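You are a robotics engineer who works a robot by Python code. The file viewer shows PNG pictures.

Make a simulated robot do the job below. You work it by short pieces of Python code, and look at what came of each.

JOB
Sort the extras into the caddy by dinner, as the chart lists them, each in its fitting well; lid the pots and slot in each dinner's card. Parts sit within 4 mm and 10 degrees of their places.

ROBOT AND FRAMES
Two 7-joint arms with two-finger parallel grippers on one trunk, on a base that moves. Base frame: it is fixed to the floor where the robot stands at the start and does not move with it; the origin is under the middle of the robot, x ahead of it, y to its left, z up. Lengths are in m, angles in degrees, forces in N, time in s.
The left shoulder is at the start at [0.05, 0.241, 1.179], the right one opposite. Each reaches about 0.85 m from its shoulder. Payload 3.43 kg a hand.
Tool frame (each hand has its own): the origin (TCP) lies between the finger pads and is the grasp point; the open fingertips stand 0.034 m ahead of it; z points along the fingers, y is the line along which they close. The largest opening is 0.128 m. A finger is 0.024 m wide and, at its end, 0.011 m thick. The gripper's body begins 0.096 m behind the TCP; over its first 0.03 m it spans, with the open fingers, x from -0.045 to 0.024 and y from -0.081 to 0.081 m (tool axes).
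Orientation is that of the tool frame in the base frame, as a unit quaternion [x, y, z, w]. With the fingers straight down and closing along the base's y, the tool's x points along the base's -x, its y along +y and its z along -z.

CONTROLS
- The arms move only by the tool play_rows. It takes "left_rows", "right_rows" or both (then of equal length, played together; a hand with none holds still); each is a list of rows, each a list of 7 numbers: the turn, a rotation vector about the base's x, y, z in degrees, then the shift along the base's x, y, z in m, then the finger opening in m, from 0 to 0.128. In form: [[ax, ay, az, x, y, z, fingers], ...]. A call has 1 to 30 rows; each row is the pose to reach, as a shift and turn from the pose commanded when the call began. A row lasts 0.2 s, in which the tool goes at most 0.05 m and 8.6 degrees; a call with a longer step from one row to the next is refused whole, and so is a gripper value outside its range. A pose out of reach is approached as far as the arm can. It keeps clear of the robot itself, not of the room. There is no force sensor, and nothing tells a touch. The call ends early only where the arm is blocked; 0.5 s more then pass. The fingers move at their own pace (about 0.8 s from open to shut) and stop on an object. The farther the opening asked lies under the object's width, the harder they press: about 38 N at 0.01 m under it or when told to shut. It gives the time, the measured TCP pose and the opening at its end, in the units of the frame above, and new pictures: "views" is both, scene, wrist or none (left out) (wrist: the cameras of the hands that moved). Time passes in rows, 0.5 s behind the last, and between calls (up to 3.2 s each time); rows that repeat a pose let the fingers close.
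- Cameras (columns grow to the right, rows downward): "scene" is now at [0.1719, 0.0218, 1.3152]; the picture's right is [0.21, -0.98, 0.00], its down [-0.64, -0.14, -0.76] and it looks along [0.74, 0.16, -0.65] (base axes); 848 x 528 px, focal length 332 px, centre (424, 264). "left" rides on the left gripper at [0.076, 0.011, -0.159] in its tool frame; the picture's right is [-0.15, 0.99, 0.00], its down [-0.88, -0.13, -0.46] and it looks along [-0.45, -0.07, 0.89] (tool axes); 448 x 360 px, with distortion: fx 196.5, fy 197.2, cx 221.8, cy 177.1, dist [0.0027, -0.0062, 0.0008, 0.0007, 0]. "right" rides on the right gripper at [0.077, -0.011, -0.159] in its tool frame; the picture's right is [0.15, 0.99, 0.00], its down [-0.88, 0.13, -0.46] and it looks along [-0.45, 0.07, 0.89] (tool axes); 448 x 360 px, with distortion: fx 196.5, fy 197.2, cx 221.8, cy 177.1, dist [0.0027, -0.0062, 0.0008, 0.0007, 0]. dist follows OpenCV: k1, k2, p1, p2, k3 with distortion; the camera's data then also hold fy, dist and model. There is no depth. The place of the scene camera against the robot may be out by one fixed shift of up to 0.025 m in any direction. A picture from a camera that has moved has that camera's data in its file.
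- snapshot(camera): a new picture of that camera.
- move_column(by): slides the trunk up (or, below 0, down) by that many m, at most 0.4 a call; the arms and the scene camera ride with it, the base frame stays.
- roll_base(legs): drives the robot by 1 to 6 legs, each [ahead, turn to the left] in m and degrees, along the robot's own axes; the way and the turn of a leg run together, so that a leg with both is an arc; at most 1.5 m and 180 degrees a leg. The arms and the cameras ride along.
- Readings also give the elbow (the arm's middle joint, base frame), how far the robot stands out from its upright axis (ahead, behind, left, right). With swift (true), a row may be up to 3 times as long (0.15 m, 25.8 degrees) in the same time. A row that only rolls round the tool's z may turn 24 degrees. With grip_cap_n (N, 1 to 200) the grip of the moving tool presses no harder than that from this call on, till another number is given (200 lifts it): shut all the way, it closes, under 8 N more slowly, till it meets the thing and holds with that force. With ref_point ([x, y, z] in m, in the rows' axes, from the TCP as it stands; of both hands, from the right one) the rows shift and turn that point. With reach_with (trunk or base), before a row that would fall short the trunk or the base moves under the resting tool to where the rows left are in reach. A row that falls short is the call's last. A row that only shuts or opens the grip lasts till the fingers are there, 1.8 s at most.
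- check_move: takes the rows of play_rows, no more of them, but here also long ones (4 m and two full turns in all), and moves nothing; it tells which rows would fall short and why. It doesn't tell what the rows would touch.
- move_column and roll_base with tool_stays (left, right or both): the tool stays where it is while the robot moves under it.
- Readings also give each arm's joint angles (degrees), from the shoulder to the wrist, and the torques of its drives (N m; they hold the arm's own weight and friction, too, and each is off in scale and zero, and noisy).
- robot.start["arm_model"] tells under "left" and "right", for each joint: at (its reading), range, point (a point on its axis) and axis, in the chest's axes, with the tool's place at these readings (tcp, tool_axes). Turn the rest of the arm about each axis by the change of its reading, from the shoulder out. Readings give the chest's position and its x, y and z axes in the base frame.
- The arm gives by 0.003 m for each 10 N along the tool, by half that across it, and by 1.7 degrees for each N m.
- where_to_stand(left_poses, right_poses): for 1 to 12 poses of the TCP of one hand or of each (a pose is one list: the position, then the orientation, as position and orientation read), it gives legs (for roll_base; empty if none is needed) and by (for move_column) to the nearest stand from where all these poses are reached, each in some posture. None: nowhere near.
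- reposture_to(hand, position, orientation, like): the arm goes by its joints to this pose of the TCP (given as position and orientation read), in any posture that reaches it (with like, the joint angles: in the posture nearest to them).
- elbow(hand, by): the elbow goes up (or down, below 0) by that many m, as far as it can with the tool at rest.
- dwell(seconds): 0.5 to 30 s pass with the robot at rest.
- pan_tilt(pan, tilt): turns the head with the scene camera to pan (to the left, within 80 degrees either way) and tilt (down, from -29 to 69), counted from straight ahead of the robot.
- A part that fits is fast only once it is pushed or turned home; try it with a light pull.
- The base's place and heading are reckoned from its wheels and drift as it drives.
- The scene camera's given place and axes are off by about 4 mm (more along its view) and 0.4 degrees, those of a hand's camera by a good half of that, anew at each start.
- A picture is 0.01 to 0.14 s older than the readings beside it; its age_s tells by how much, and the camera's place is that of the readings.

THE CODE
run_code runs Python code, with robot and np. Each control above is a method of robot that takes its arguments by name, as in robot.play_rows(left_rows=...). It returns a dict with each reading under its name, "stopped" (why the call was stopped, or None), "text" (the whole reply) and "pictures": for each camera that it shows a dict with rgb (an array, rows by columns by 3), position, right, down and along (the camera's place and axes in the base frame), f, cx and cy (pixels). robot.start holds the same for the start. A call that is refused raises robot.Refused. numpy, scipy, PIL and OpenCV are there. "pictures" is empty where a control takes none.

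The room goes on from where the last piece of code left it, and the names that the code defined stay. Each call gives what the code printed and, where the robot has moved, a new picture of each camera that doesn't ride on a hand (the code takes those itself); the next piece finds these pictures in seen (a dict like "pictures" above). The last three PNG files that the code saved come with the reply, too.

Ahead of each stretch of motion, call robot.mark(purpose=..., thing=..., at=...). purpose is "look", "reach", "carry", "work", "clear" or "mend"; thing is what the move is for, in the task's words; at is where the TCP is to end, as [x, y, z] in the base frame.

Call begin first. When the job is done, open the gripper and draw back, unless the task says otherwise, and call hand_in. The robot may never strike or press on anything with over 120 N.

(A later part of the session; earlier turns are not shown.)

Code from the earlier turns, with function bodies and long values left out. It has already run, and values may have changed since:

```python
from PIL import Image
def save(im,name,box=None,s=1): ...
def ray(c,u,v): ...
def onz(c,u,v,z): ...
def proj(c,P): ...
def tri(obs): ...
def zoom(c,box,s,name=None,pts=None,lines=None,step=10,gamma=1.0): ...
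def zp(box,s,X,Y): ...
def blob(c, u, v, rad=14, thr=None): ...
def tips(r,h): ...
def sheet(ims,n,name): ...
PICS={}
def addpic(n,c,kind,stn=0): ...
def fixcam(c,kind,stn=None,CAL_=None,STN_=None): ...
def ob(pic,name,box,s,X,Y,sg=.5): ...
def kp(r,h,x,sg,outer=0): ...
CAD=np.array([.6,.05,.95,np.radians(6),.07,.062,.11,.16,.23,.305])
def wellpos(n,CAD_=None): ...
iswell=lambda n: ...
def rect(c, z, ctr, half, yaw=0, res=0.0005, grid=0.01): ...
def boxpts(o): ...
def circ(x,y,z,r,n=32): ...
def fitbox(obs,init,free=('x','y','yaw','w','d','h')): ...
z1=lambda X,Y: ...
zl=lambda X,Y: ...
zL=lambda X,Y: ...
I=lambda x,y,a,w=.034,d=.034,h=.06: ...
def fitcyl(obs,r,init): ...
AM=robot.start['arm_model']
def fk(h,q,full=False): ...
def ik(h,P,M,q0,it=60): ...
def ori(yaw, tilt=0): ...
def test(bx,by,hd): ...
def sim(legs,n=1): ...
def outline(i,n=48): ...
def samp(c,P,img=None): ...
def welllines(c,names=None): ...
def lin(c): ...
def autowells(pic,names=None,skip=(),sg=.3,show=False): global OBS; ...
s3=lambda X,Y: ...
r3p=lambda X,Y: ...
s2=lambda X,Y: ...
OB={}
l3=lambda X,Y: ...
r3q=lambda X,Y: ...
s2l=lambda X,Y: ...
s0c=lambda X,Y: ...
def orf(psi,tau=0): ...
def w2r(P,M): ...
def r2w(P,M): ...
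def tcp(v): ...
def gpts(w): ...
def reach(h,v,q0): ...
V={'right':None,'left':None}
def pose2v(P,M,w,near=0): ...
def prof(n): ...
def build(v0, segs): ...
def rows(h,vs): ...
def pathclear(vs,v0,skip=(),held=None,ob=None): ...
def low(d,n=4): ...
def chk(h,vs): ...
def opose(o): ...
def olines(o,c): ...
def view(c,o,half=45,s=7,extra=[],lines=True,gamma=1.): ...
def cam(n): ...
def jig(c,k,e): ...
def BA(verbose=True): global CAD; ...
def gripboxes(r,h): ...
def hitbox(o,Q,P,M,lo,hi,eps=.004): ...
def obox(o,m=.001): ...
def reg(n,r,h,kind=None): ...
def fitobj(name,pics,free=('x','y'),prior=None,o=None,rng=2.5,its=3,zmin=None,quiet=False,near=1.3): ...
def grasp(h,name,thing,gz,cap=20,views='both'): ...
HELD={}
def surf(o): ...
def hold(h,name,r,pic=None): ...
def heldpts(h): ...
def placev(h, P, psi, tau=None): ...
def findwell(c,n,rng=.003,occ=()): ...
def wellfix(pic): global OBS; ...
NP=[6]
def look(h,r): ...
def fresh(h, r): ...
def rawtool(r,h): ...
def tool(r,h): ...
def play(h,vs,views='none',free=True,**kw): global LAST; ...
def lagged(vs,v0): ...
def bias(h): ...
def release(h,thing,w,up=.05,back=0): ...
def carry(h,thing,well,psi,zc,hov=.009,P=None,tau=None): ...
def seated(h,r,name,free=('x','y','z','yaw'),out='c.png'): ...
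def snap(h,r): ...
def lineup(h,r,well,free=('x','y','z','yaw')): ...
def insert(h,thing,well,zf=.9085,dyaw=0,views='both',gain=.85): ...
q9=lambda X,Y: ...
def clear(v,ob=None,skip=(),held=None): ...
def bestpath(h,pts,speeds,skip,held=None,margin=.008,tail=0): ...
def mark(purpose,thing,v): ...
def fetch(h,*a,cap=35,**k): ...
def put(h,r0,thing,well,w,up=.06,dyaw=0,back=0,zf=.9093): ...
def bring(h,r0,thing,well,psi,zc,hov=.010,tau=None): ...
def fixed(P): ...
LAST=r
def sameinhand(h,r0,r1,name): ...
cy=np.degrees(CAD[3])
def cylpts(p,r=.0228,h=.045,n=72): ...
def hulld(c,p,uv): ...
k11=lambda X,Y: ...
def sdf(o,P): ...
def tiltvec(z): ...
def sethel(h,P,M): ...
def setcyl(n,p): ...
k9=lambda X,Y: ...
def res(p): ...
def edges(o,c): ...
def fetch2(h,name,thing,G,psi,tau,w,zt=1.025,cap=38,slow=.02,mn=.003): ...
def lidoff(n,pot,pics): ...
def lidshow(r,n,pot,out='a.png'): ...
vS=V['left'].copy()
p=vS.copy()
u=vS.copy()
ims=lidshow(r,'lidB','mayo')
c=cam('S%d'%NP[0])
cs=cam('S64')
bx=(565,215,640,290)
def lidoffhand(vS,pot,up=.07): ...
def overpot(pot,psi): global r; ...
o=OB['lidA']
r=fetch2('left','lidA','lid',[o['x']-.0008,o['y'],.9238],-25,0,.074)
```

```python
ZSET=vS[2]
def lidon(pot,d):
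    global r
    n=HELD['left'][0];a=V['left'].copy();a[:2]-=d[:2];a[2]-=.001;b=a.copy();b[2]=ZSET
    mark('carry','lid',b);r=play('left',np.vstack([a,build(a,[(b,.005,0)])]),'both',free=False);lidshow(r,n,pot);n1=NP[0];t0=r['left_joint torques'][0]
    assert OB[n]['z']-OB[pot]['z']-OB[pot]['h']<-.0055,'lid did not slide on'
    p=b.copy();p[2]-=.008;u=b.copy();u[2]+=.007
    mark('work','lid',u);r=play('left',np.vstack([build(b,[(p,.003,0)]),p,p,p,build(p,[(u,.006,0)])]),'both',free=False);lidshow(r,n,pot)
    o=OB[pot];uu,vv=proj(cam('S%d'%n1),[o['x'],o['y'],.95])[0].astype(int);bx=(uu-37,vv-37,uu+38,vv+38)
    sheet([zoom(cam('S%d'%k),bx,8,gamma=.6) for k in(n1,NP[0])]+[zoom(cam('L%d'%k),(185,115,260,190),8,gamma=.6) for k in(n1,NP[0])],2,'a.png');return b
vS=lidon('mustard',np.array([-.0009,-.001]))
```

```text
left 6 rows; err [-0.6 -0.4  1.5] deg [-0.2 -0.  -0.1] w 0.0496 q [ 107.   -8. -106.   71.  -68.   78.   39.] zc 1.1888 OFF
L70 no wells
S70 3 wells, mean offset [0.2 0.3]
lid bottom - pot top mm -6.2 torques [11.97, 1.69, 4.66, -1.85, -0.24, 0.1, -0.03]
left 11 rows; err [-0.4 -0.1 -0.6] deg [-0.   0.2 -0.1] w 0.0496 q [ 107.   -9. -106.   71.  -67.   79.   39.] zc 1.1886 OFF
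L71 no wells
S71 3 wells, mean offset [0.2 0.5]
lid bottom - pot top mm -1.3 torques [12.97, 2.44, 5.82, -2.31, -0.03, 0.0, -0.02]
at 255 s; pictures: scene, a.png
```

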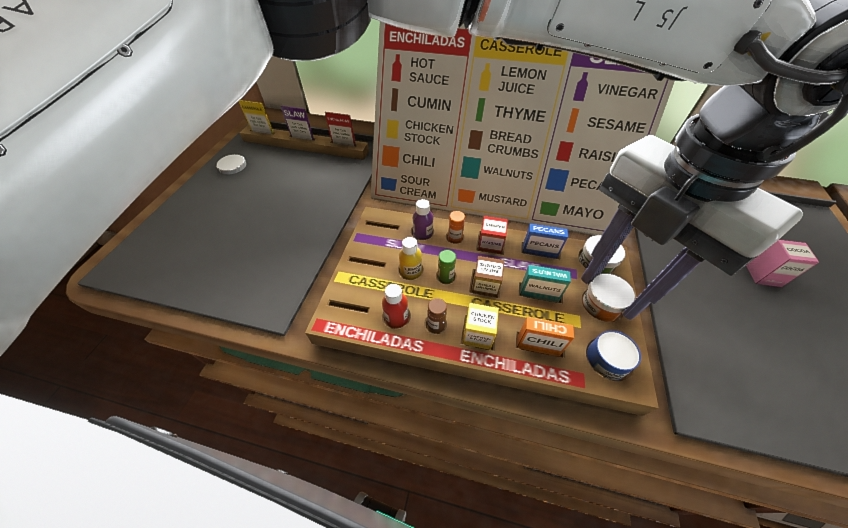

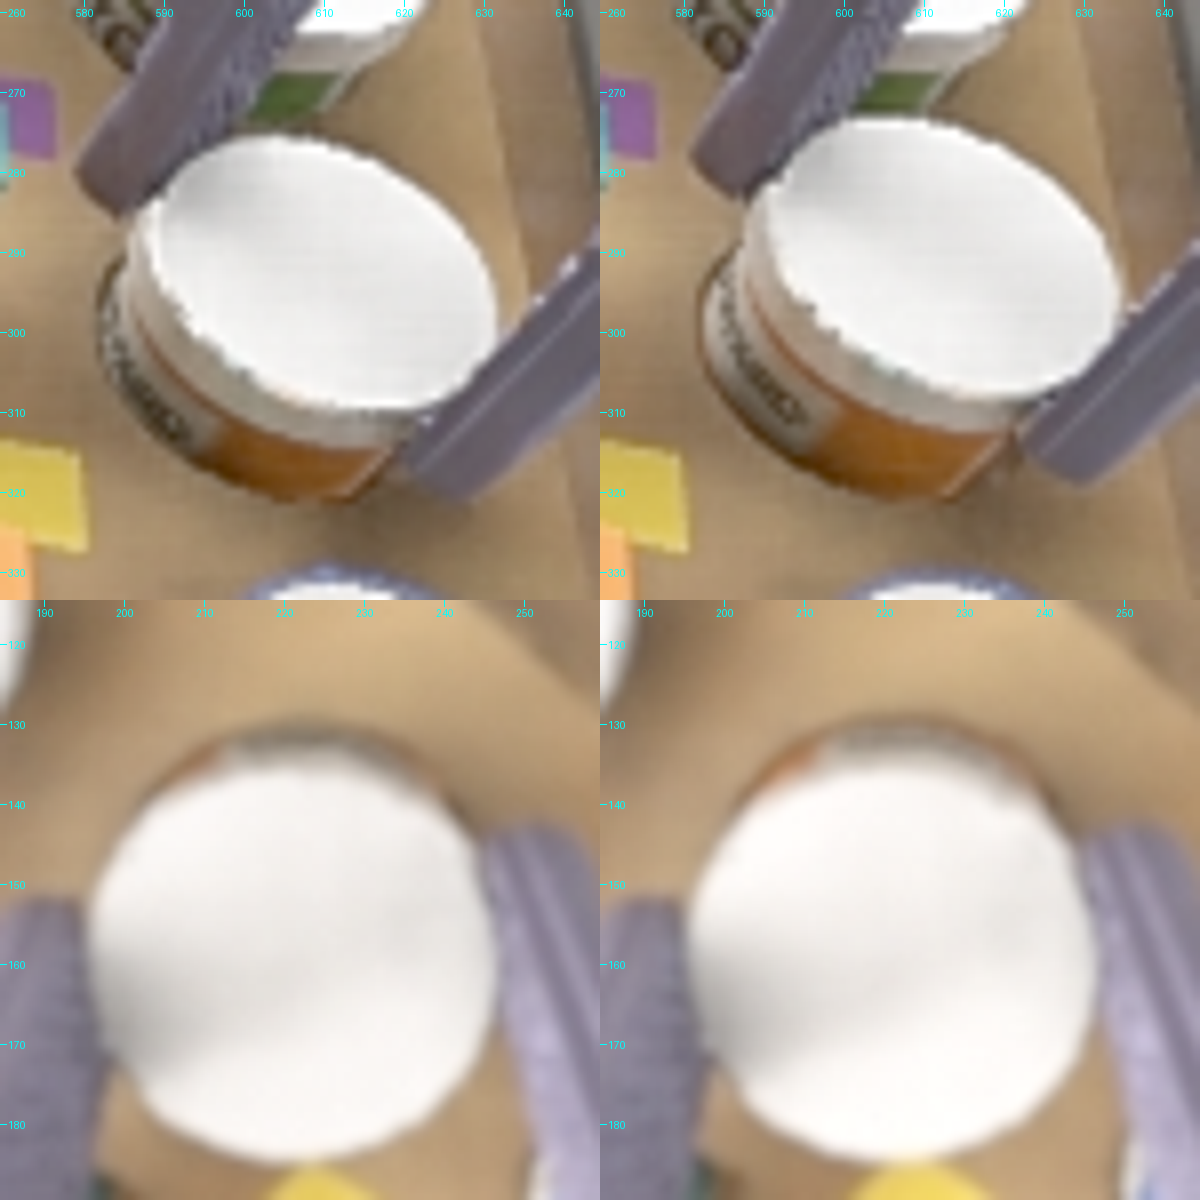

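```python
lidoffhand(vS,'mustard');o=OB['lidC'];OB['lidC']=fitobj('lidC',['S%d'%NP[0],'L42','S66'],('x','y'));o=OB['lidC']
for z in(.924,1.0,1.035):print(reach('left',[o['x'],o['y'],z,-10,0,.07],[100,60,-100,50,-85,90,0]))
r=fetch2('left','lidC','lid',[o['x']-.0005,o['y'],.9238],-10,0,.074)
d=overpot('cream',-45)
```

```text
clear [('lidA', 5.6), ('mustard', 8.3), ('lidB', 16.8), ('caddy', 17.3)]
left 9 rows; err [0.8 0.  0.8] deg [-0.2  0.  -0. ] w 0.0637 q [ 112.   -8. -101.   68.  -64.   86.   37.] zc 1.1887 
L72 no wells
S72 3 wells, mean offset [0.2 0.3]
lidA n 35 med px 0.15 {'x': 0.7, 'y': 0.7, 'z': 0.3}
lid top 0.9575
lidC n 106 med px 0.2 {'x': -0.5, 'y': -0.4}
(array([  93.8115,   52.2841, -100.1981,   37.3582,  -82.8745,   87.5044,  -23.317 ]), np.float64(2.5243001454555784e-05), np.float64(0.5907220323396006))
(array([102.1306,  50.1835, -99.804 ,  33.6639, -85.3431,  96.1864, -24.96  ]), np.float64(5.3902970219539685e-05), np.float64(0.5955270938348886))
(array([105.5931,  47.4978, -99.7397,  28.8648, -86.5528, 100.043 , -27.2536]), np.float64(0.00019412921704600202), np.float64(0.600967985413057))
clear [('mat', 1.5), ('lidC', 11.5), ('vinegar', 29.1), ('lemon', 43.6)] 24
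left 26 rows; err [ 0.1 -1.4  0.2] deg [-0.  -0.2  0.2] w 0.0498 q [  98.   51. -114.   37.  -73.   83.  -24.] zc 1.1872 
L73 no wells
S73 3 wells, mean offset [0.2 0.7]
lidC n 39 med px 0.47 {'x': -1.3, 'y': 0.9}
pushed [-0.1 -0.4] foot in tool [-0.0012 -0.0007  0.0355]
clear [('mat', 1.3), ('cream', 9.3), ('chili', 12.8), ('vinegar', 16.9)] 21
left 21 rows; err [-0.4 -0.1 -2.8] deg [-0.1 -0.  -0.1] w 0.0498 q [ 110.   -8. -102.   85.  -68.   77.   45.] zc 1.1883 OFF
L74 no wells
S74 3 wells, mean offset [0.2 0.5]
lidC n 40 med px 0.42 {'x': 0.5, 'y': 0.4}
lidC n 36 med px 0.21 {'x': 0.0, 'y': 0.2}
lidC n 77 med px 0.25 {'x': 0.2, 'y': 0.2, 'z': -0.3}
lid - pot mm [-0.1  0.2  4.9]
at 268 s; pictures: scene, c.png, b.png, a.png
```

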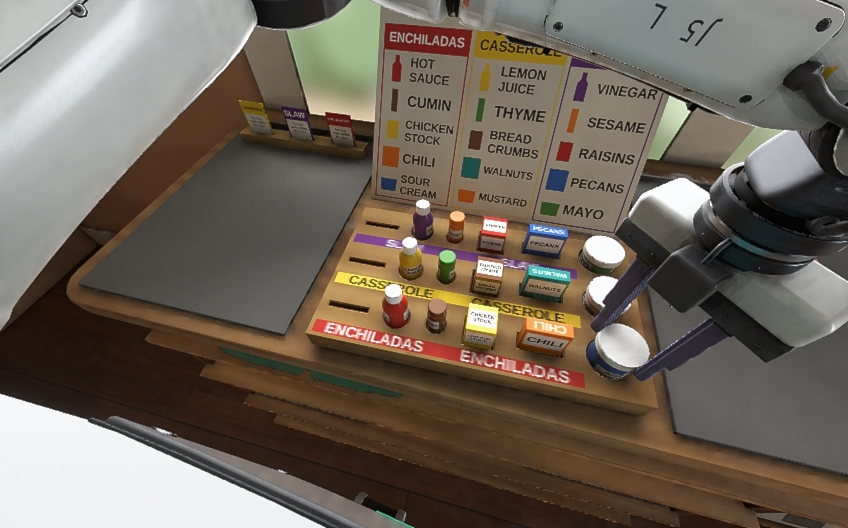

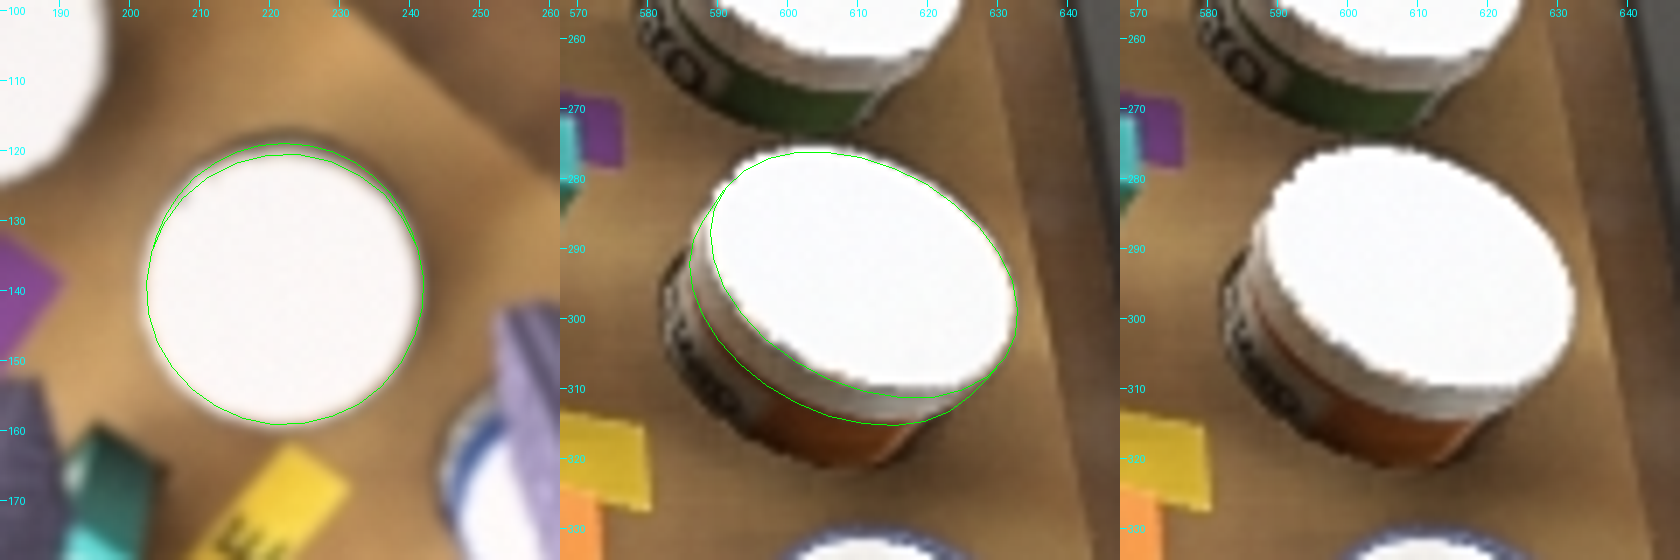

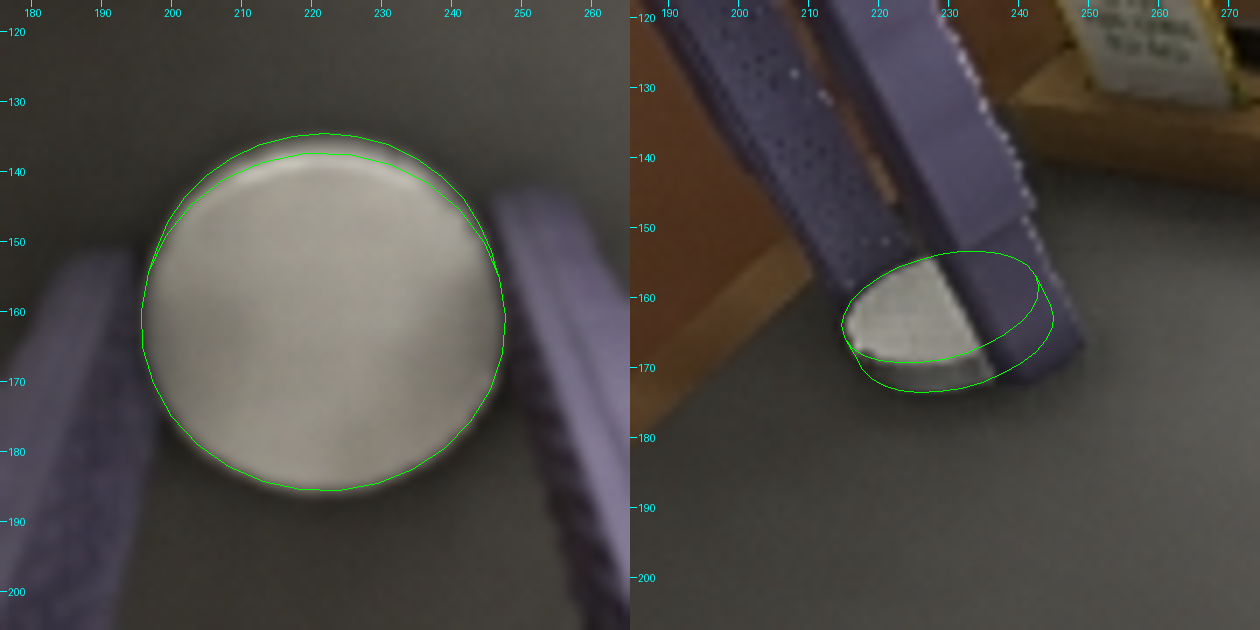

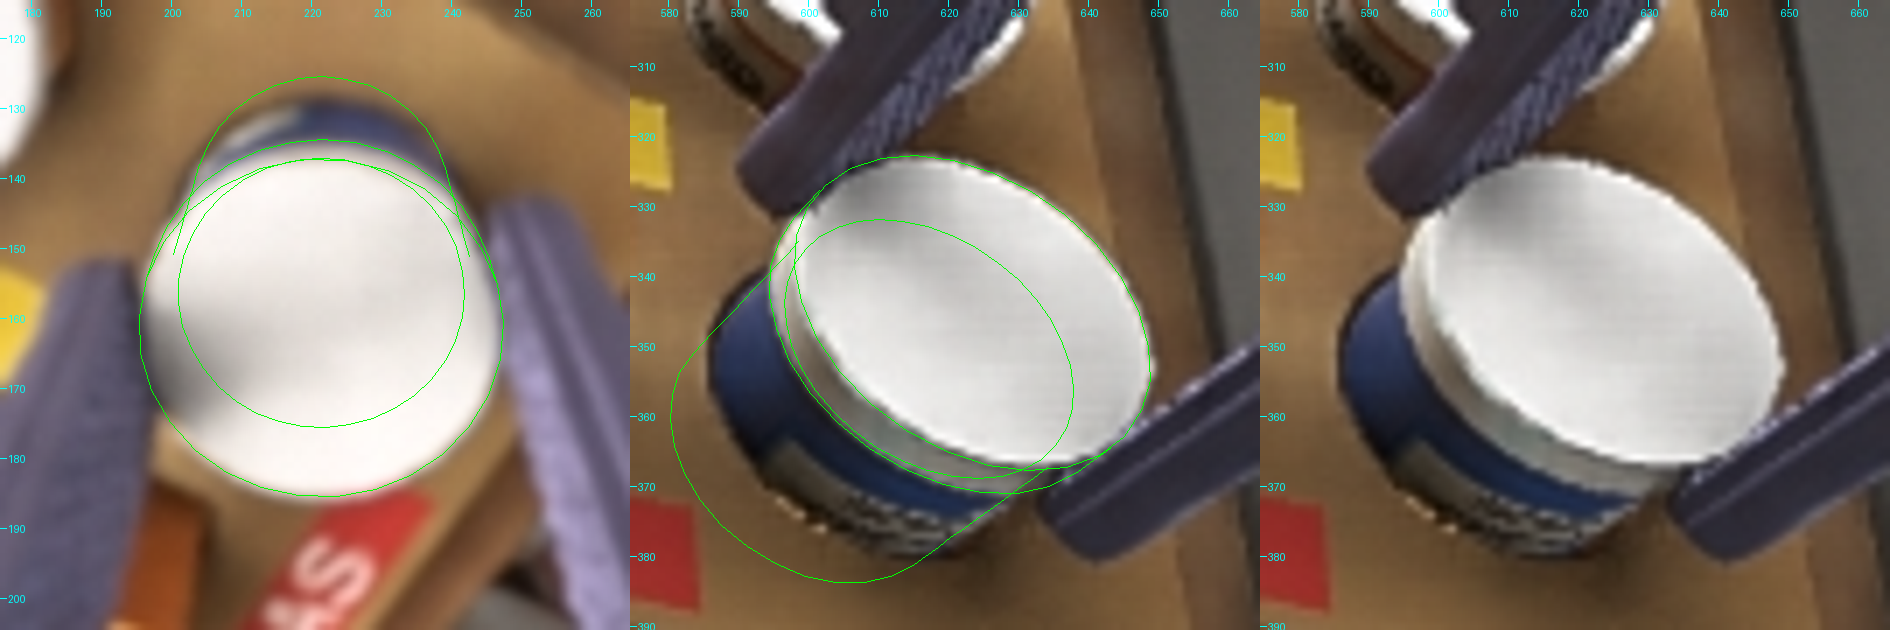

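```python
vS=lidon('cream',d)
c=cam('S%d'%NP[0]);zoom(c,(225,90,380,170),10,'b.png',gamma=.8)
sheet([zoom(cam('L42'),(120,20,290,125),8,gamma=.7),zoom(cam('L73'),(100,0,380,120),5,gamma=.7)],1,'c.png')
```

```text
left 6 rows; err [ 0.3 -0.5  1.4] deg [-0.1  0.1 -0.1] w 0.0498 q [ 109.   -8. -104.   85.  -69.   76.   46.] zc 1.1884 OFF
L75 no wells
S75 3 wells, mean offset [0.1 0.5]
lid bottom - pot top mm -6.2 torques [9.77, 1.89, 4.35, -0.95, -0.13, -0.28, 0.05]
left 11 rows; err [-0.1 -0.7 -0.1] deg [-0.2  0.  -0. ] w 0.0498 q [ 110.   -8. -103.   85.  -69.   77.   45.] zc 1.1882 OFF
L76 no wells
S76 3 wells, mean offset [0.2 0.3]
lid bottom - pot top mm -0.8 torques [11.52, 2.87, 6.04, -2.13, -0.04, -0.02, -0.04]
at 272 s; pictures: scene, a.png, b.png, c.png
```

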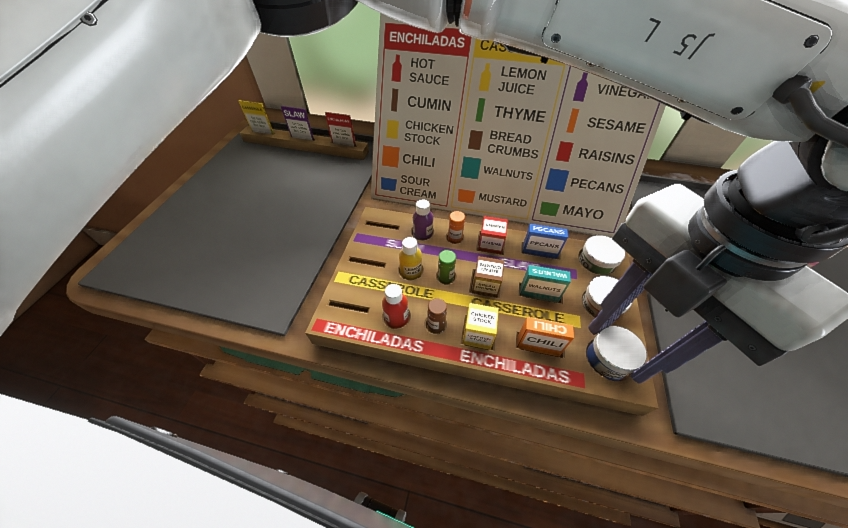

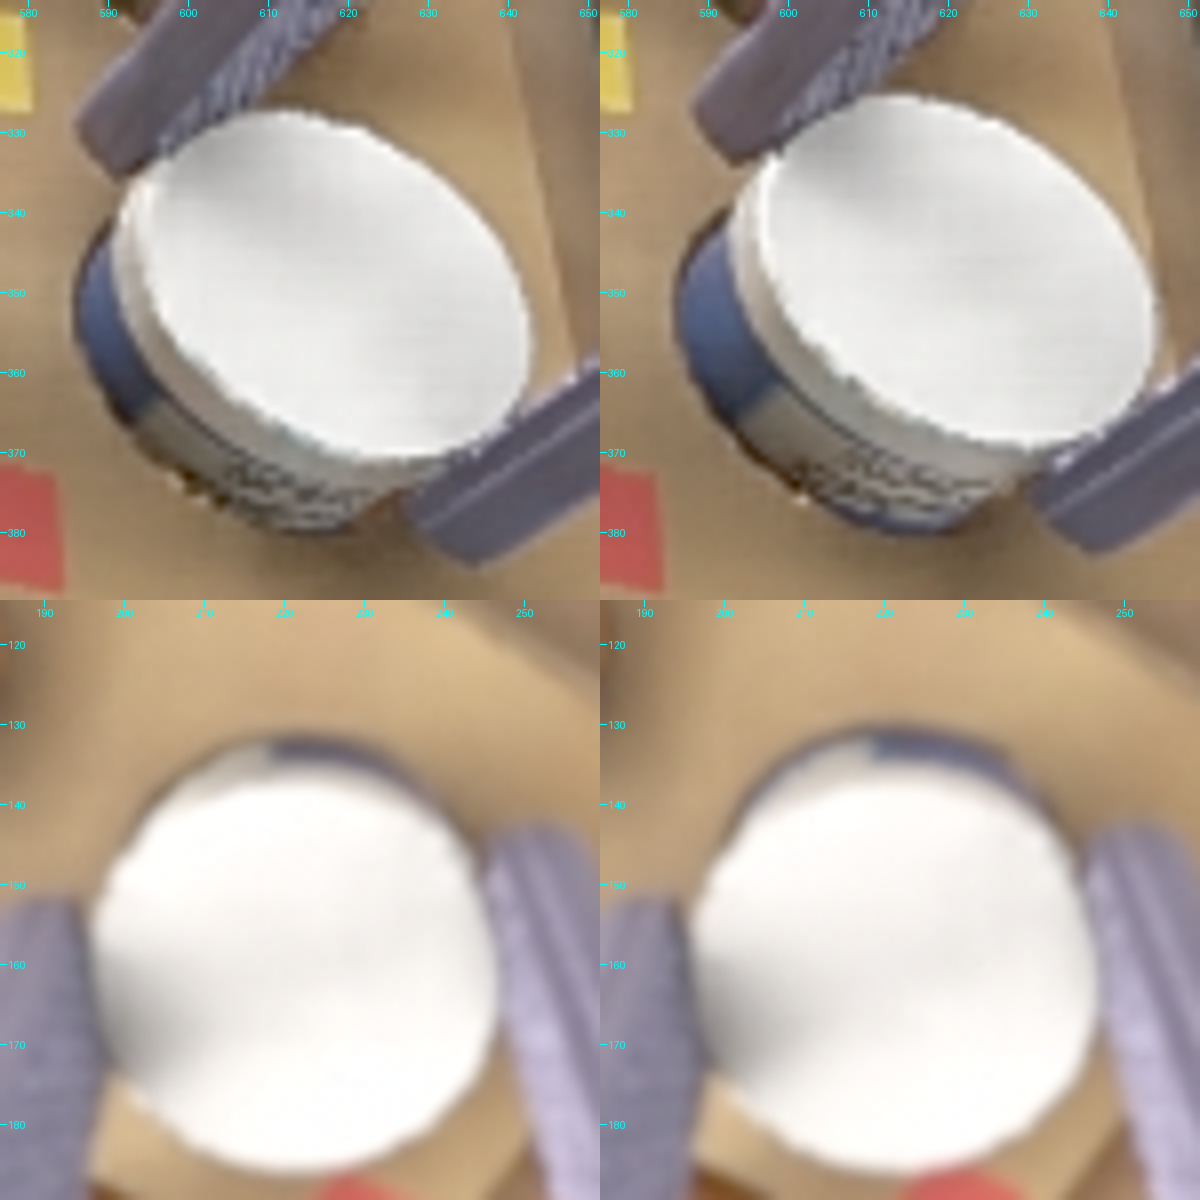

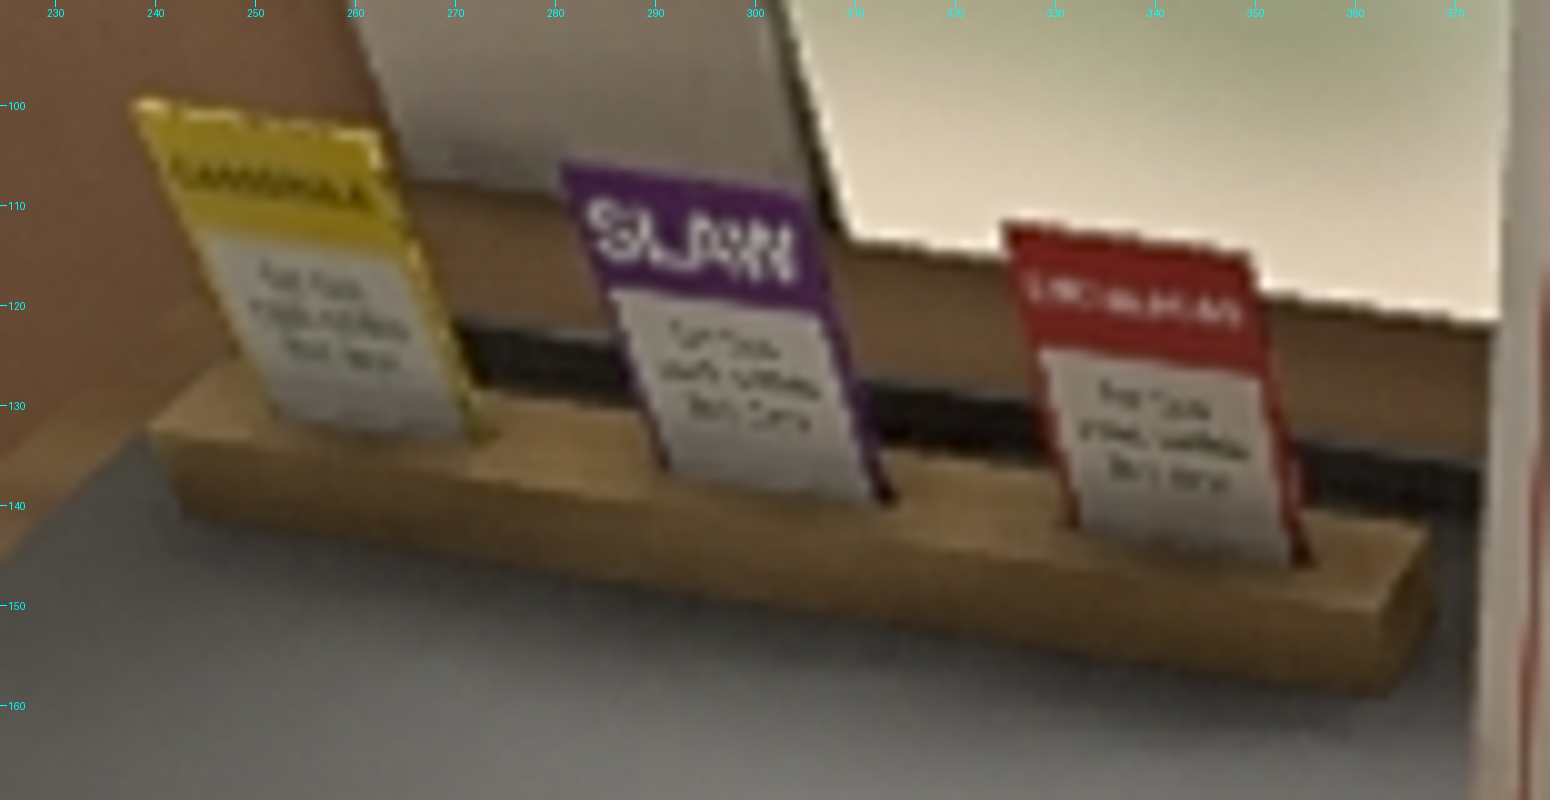

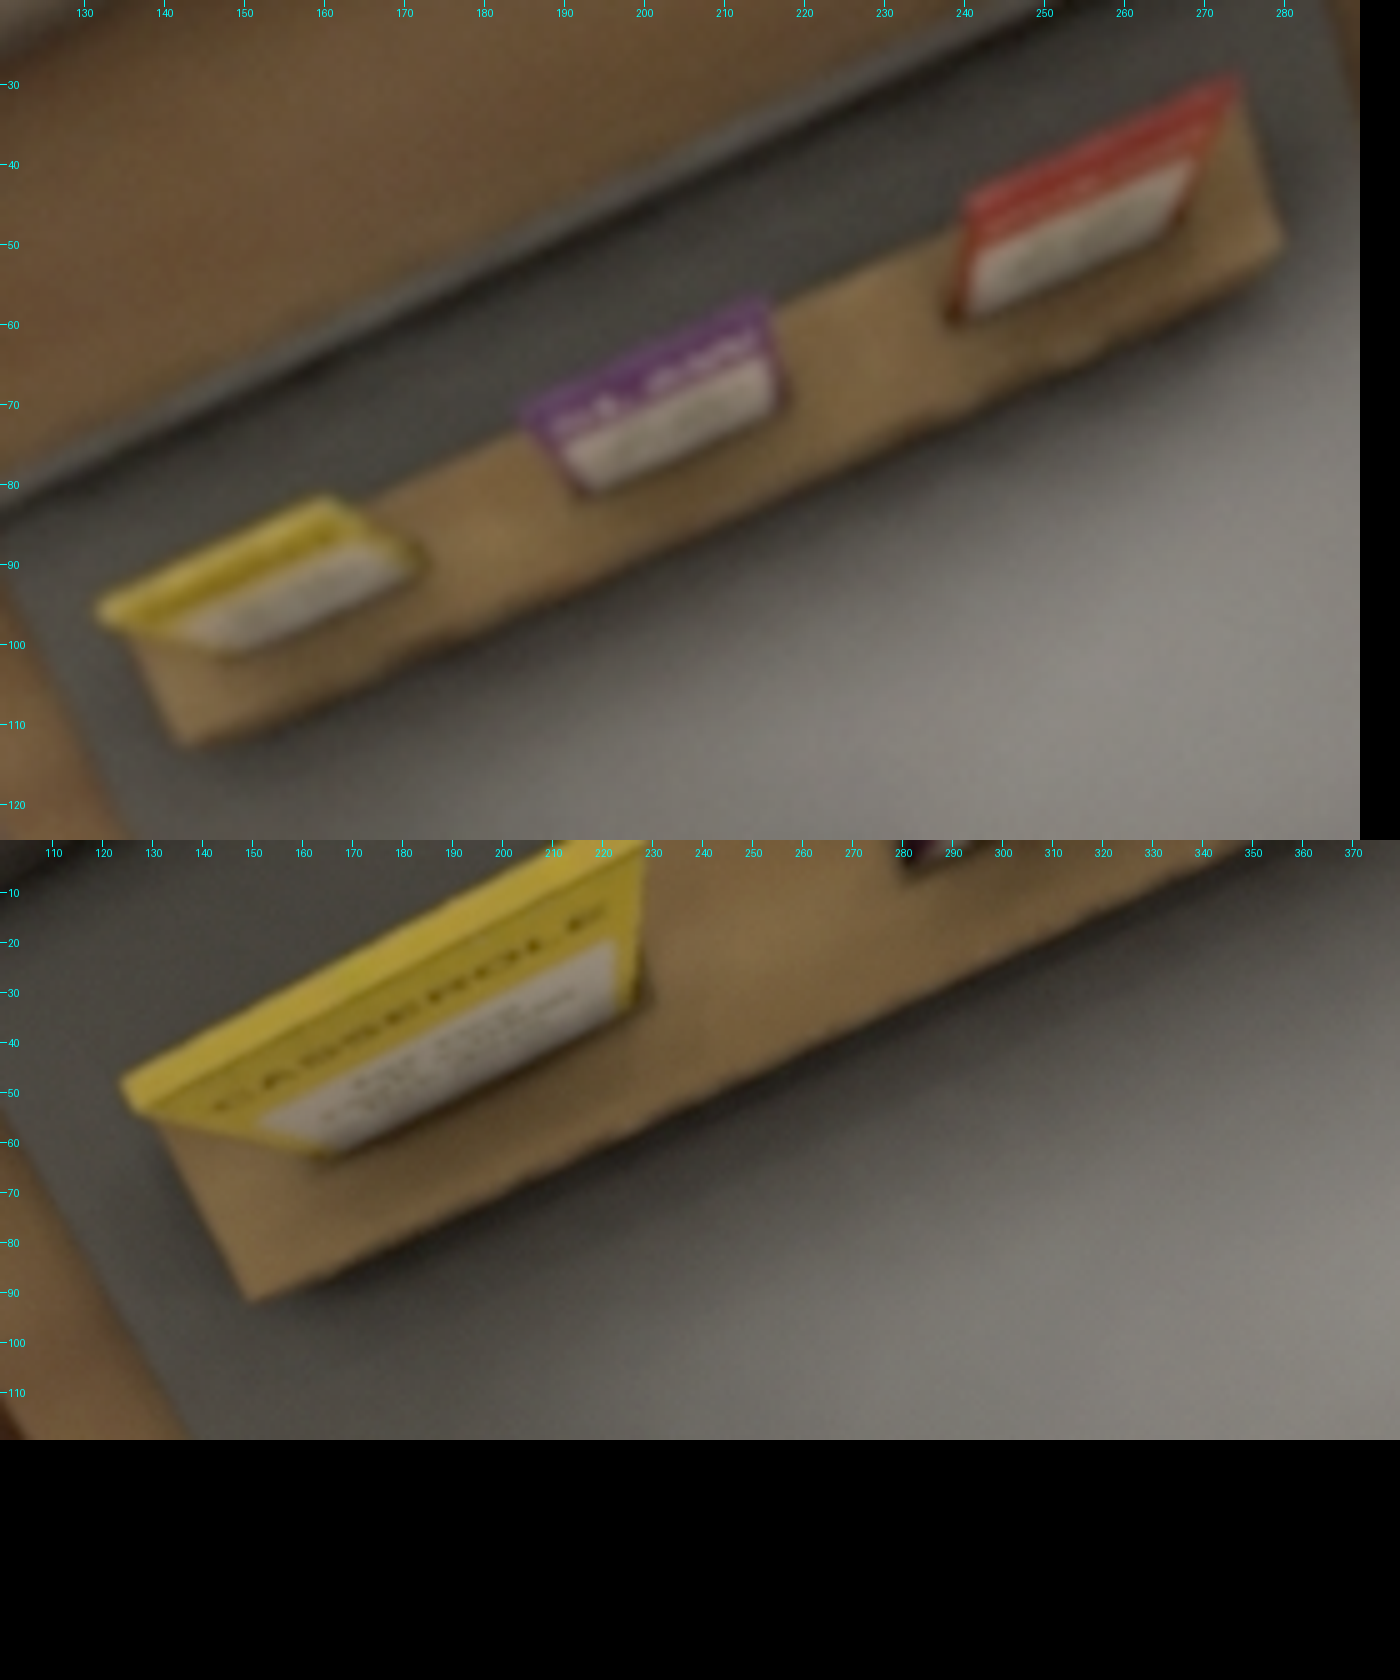

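```python
lidoffhand(vS,'cream')
sA=lambda X,Y:zp((225,90),10,X,Y);lA=lambda X,Y:zp((120,20),8,X,Y);lB=lambda X,Y:zp((100,0),5,X,Y-840)
cS,cA,cB=cam('S76'),cam('L42'),cam('L73')
rl=tri([(cS,*sA(150,432)),(cA,*lA(183,748)),(cB,*lB(251,1301))]);rr=tri([(cS,*sA(1378,612)),(cA,*lA(1285,245))]);print(rl,rr,np.degrees(np.arctan2(rr[0][0]-rl[0][0],rl[0][1]-rr[0][1])))
for n,o in dict(cardC=[(cS,7,sA(132,98)),(cS,6,sA(382,130)),(cA,7,lA(95,602)),(cA,6,lA(326,493)),(cB,7,lB(119,1079)),(cB,4,lB(138,1113))],
  cardS=[(cS,7,sA(560,158)),(cS,6,sA(805,189)),(cA,7,lA(513,409)),(cA,6,lA(764,291))],cardE=[(cS,7,sA(1003,218)),(cS,6,sA(1250,250)),(cA,7,lA(962,194)),(cA,6,lA(1240,70))]).items():
    b,e=fitbox(o,dict(x=.93,y=.3,yaw=CAD[3],w=.05,d=.004,h=.08,z=.909),('x','y','yaw','w','z'));print(n,b,np.degrees(b['yaw']),e);b['kind']='card';OB[n]=b
```

```text
clear [('lidC', 5.5), ('cream', 8.2), ('lidA', 11.8), ('mustard', 14.5)]
left 9 rows; err [ 0.5  0.2 -0.6] deg [-0.3 -0.   0. ] w 0.0631 q [116.  -7. -98.  82. -63.  83.  43.] zc 1.1873 
L77 no wells
S77 3 wells, mean offset [0.1 0.9]
lidC n 33 med px 0.21 {'x': -0.2, 'y': -0.1, 'z': 0.6}
lid top 0.9578
(array([0.9074, 0.4579, 0.9257]), [1.0, 0.3, 0.7]) (array([0.9252, 0.1886, 0.9268]), [0.1, 0.1]) 3.7920051131637895
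cardC {'x': 0.9254, 'y': 0.4141, 'yaw': 0.091, 'w': 0.0512, 'd': 0.004, 'h': 0.08, 'z': 0.9082} 5.213915935690491 0.711929177682219
cardS {'x': 0.9311, 'y': 0.3247, 'yaw': 0.0671, 'w': 0.0507, 'd': 0.004, 'h': 0.08, 'z': 0.9081} 3.8445468053278242 0.09876956153935522
cardE {'x': 0.9372, 'y': 0.235, 'yaw': 0.0499, 'w': 0.0509, 'd': 0.004, 'h': 0.08, 'z': 0.9081} 2.859059397702808 0.3687982774780279
at 275 s; pictures: scene, c.png
```

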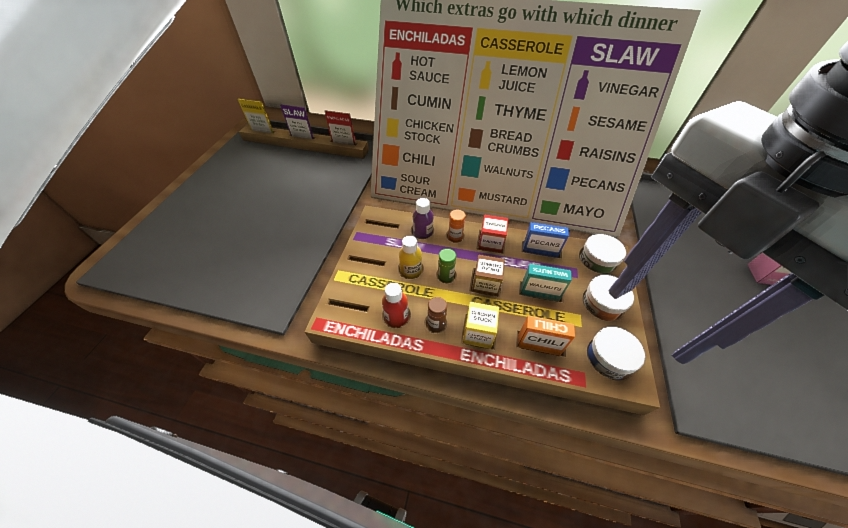

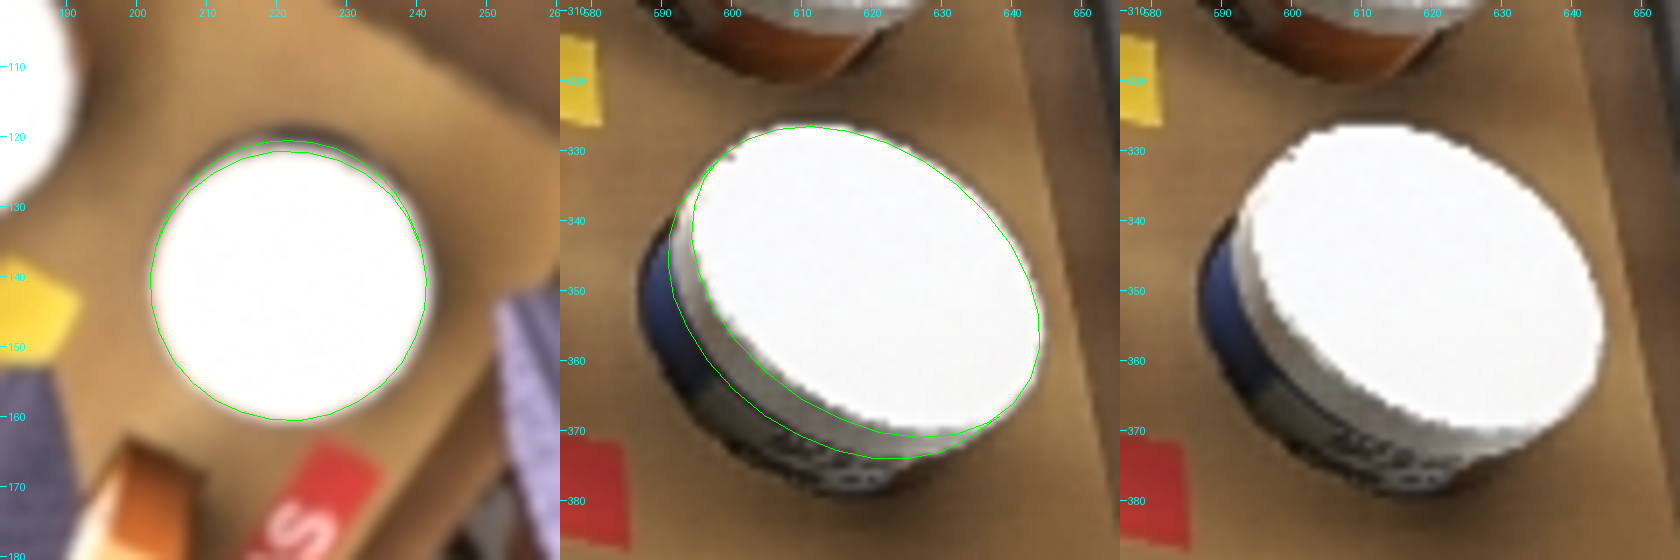

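```python
import inspect
c=cam('S77')
u=[proj(c,[OB[k]['x'],OB[k]['y'],.95])[0] for k in('cardC','cardS','cardE')];print(u)
u0=np.mean(u,0).astype(int)
zoom(c,(u0[0]-80,u0[1]-45,u0[0]+80,u0[1]+45),8,'a.png',lines=sum([olines(OB[k],c) for k in('cardC','cardS','cardE')],[]))
zoom(c,(u0[0]-80,u0[1]-45,u0[0]+80,u0[1]+45),8,'b.png')
Image.fromarray(c['rgb']).save('c.png')
```

```text
[array([256.8601, 118.9999]), array([297.7146, 124.8704]), array([340.5159, 130.9042])]
at 275 s; pictures: a.png, b.png, c.png
```

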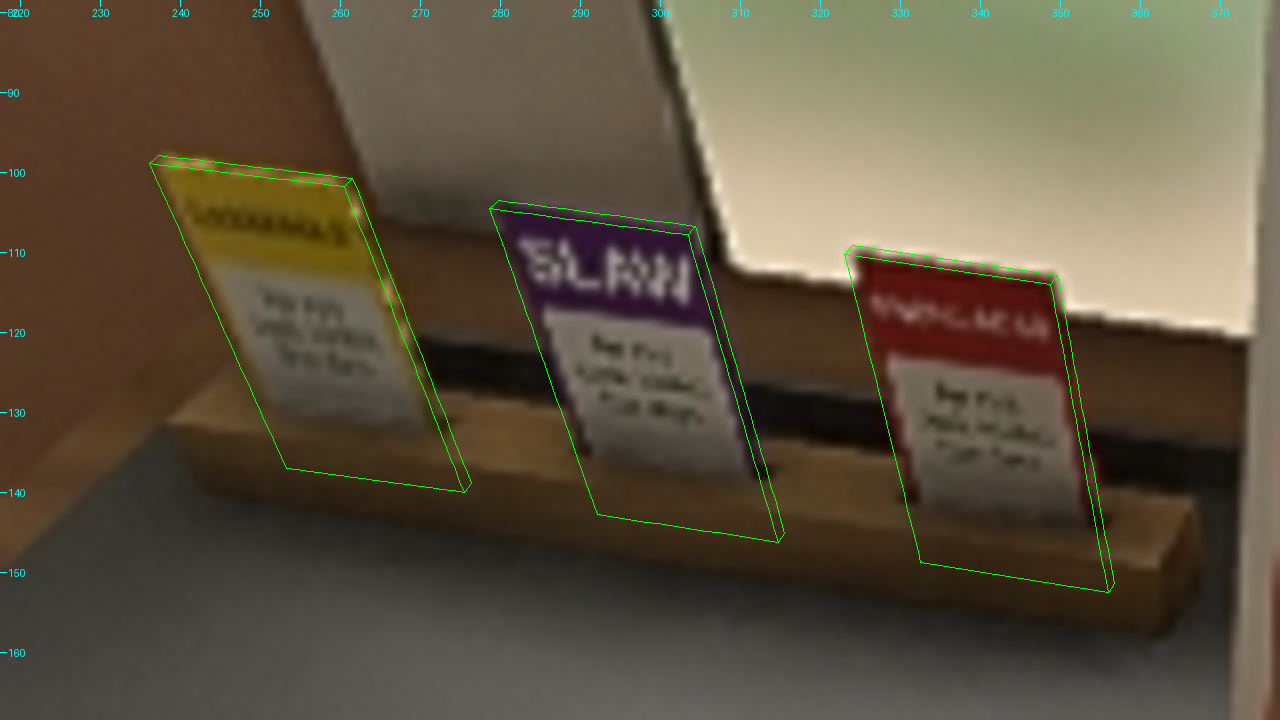

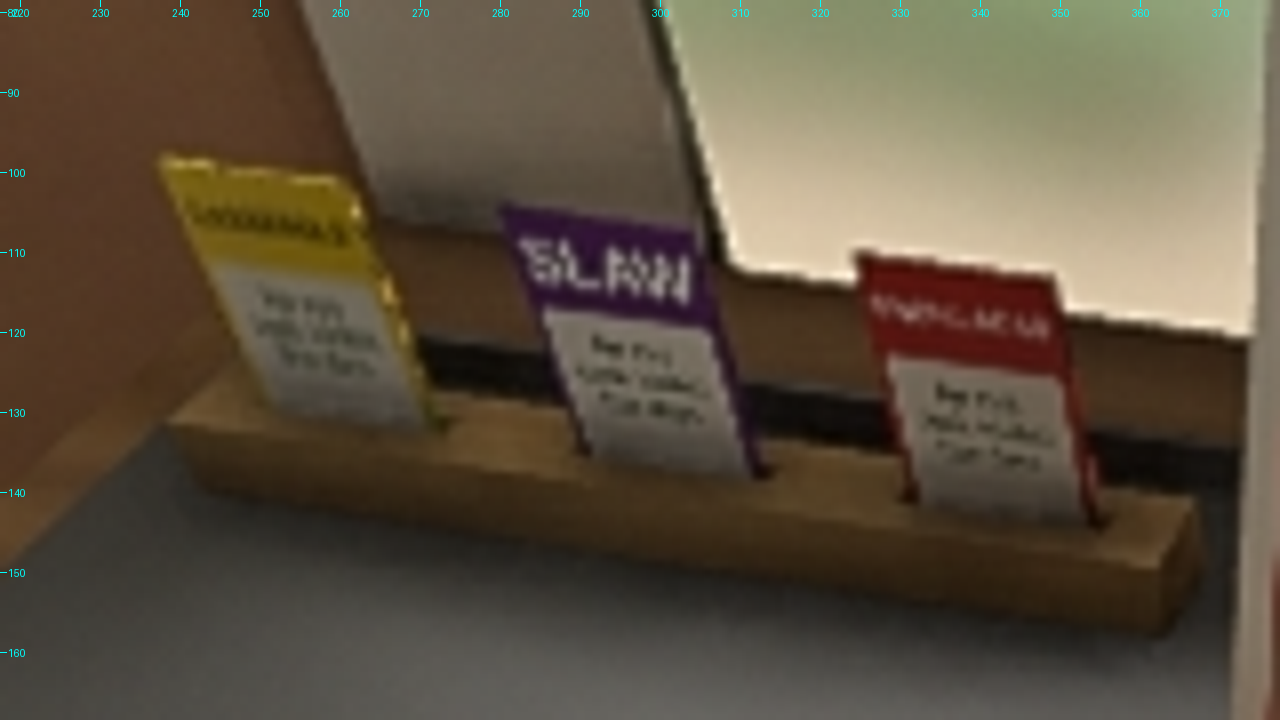

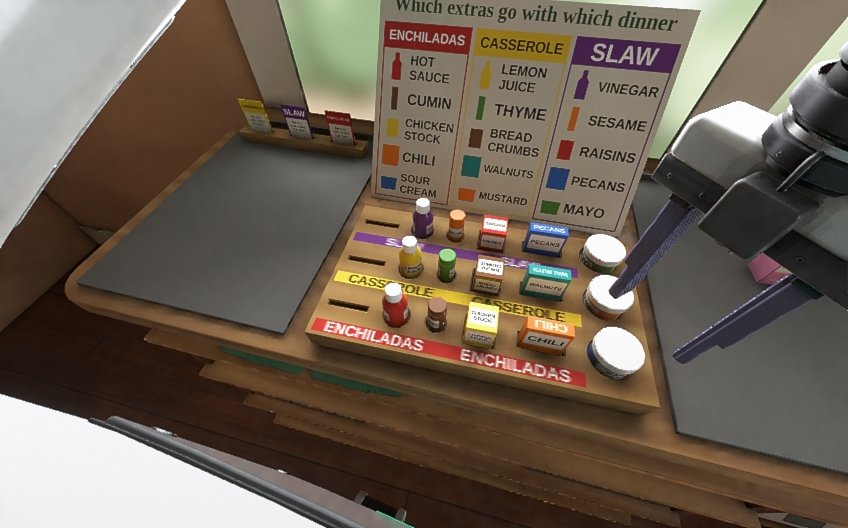

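```python
h='left'
q0=np.array(LAST['left_joint angles']) if 'left_joint angles' in LAST else None
print(q0, AM[h]['range'])
for n,wl in(('cardS','S0'),('cardC','C0'),('cardE','E0')):
    o=OB[n];w=wellpos(wl)
    for tau in(10,15,20,25,30,35):
        a=reach(h,np.array([o['x'],o['y'],.972,3.8,tau,.066]),q0)
        a2=reach(h,np.array([o['x'],o['y'],1.02,3.8,tau,.066]),q0)
        b=reach(h,np.array([w[0],w[1],.974,cy,tau,.066]),q0)
        print(n,tau,'rack',np.round(a[0]),round(a[1],4),round(a[2],3),round(a2[2],3),'| slot',np.round(b[0]),round(b[1],4),round(b[2],3))
seenp={}
for p in PICS:
    if PICS[p][1]=='scene':
        c=cam(p);k=tuple(np.round(np.r_[c['position'],c['along']],1))
        seenp.setdefault(k,[]).append(p)
for k,v in seenp.items():print(k,v[:3],len(v))
```

```text
[116.   -7.3 -98.4  82.2 -62.7  82.6  42.7] [[-66.0, 170.0], [-23.0, 147.0], [-147.0, 147.0], [2.0, 144.0], [-164.0, 164.0], [-115.0, 115.0], [-172.0, 172.0]]
cardS 10 rack [ 101.   37. -114.   31.  -70.   79.   -2.] 0.0 0.598 0.604 | slot [ 122.   45. -121.  111.  -81.   72.   67.] 0.0001 0.378
cardS 15 rack [ 104.   44. -115.   46.  -73.   72.    5.] 0.0001 0.577 0.583 | slot [ 123.   47. -123.  116.  -87.   69.   73.] 0.0001 0.357
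cardS 20 rack [ 107.   50. -116.   56.  -77.   65.   10.] 0.0 0.557 0.562 | slot [ 125.   47. -125.  121.  -94.   67.   78.] 0.0 0.336
cardS 25 rack [ 108.   54. -118.   65.  -81.   59.   15.] 0.0 0.537 0.541 | slot [ 127.   48. -127.  125. -101.   65.   85.] 0.0 0.315
cardS 30 rack [ 110.   58. -119.   72.  -86.   53.   19.] 0.0 0.518 0.522 | slot [ 128.   48. -130.  130. -109.   65.   92.] 0.0 0.295
cardS 35 rack [ 111.   61. -122.   78.  -91.   47.   25.] 0.0 0.5 0.503 | slot [ 128.   47. -132.  134. -117.   65.   99.] 0.0 0.277
cardC 10 rack [  95.   32. -117.    4.  -60.   83.  -23.] 0.0219 0.63 0.636 | slot [ 127.   50. -122.  127.  -83.   73.   79.] 0.0001 0.307
cardC 15 rack [  97.   38. -112.   14.  -67.   77.  -19.] 0.0002 0.611 0.616 | slot [ 129.   50. -124.  132.  -89.   71.   84.] 0.0 0.286
cardC 20 rack [ 102.   49. -115.   37.  -70.   68.   -9.] 0.0 0.591 0.596 | slot [ 131.   50. -126.  136.  -95.   69.   90.] 0.0 0.265
cardC 25 rack [ 105.   55. -116.   49.  -73.   61.   -4.] 0.0001 0.573 0.577 | slot [ 133.   49. -129.  140. -103.   68.   97.] 0.0 0.244
cardC 30 rack [ 107.   60. -118.   57.  -75.   54.   -0.] 0.0001 0.555 0.558 | slot [ 133.   48. -131.  142. -110.   69.  104.] 0.0209 0.225
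cardC 35 rack [ 109.   64. -121.   64.  -79.   47.    3.] 0.0001 0.538 0.541 | slot [ 134.   47. -134.  142. -119.   70.  111.] 0.0547 0.207
cardE 10 rack [ 104.   35. -115.   45.  -73.   77.   14.] 0.0002 0.579 0.584 | slot [ 132.   52. -122.  142.  -83.   73.   90.] 0.0 0.237
cardE 15 rack [ 106.   40. -115.   56.  -76.   70.   19.] 0.0 0.557 0.562 | slot [ 134.   52. -124.  142.  -88.   71.   96.] 0.0347 0.216
cardE 20 rack [ 108.   44. -117.   65.  -81.   65.   25.] 0.0 0.536 0.541 | slot [ 137.   51. -126.  142.  -95.   71.  102.] 0.0716 0.196
cardE 25 rack [ 110.   48. -119.   73.  -86.   59.   30.] 0.0002 0.515 0.52 | slot [ 139.   51. -129.  142. -101.   71.  108.] 0.1098 0.176
cardE 30 rack [ 111.   51. -121.   79.  -92.   54.   36.] 0.0002 0.495 0.499 | slot [ 141.   50. -132.  142. -108.   72.  114.] 0.1499 0.157
cardE 35 rack [ 112.   54. -122.   85.  -99.   49.   43.] 0.0 0.477 0.479 | slot [ 143.   50. -135.  142. -116.   75.  120.] 0.192 0.141
(np.float64(0.2), np.float64(0.0), np.float64(1.3), np.float64(0.7), np.float64(0.2), np.float64(-0.7)) ['S0'] 1
(np.float64(0.1), np.float64(-0.1), np.float64(1.3), np.float64(0.6), np.float64(-0.4), np.float64(-0.6)) ['S1'] 1
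(np.float64(0.1), np.float64(-0.0), np.float64(1.3), np.float64(0.5), np.float64(-0.2), np.float64(-0.8)) ['S2'] 1
(np.float64(0.4), np.float64(-0.2), np.float64(1.3), np.float64(0.5), np.float64(-0.2), np.float64(-0.8)) ['S3', 'S4', 'S6'] 38
(np.float64(0.4), np.float64(-0.1), np.float64(1.3), np.float64(0.6), np.float64(0.2), np.float64(-0.8)) ['S42', 'S43', 'S44'] 36
at 275 s; pictures: none, as the robot has not moved
```

```python
c=cam('S0');zoom(c,(200,90,520,300),4,'a.png',step=20,gamma=.8)
c=cam('S77');zoom(c,(190,0,450,200),5,'b.png',step=20,gamma=.8)
for p in ['S0','S1','S2','S3','S41','S77']:print(p,np.round(cam(p)['position'],4))
Image.fromarray(cam('S3')['rgb']).save('c.png')
```

```text
S0 [0.1679 0.0256 1.3114]
S1 [ 0.1499 -0.0539  1.3131]
S2 [ 0.1468 -0.0277  1.2899]
S3 [ 0.4155 -0.161   1.2898]
S41 [ 0.4153 -0.161   1.297 ]
S77 [ 0.4232 -0.0985  1.2998]
at 275 s; pictures: a.png, b.png, c.png
```

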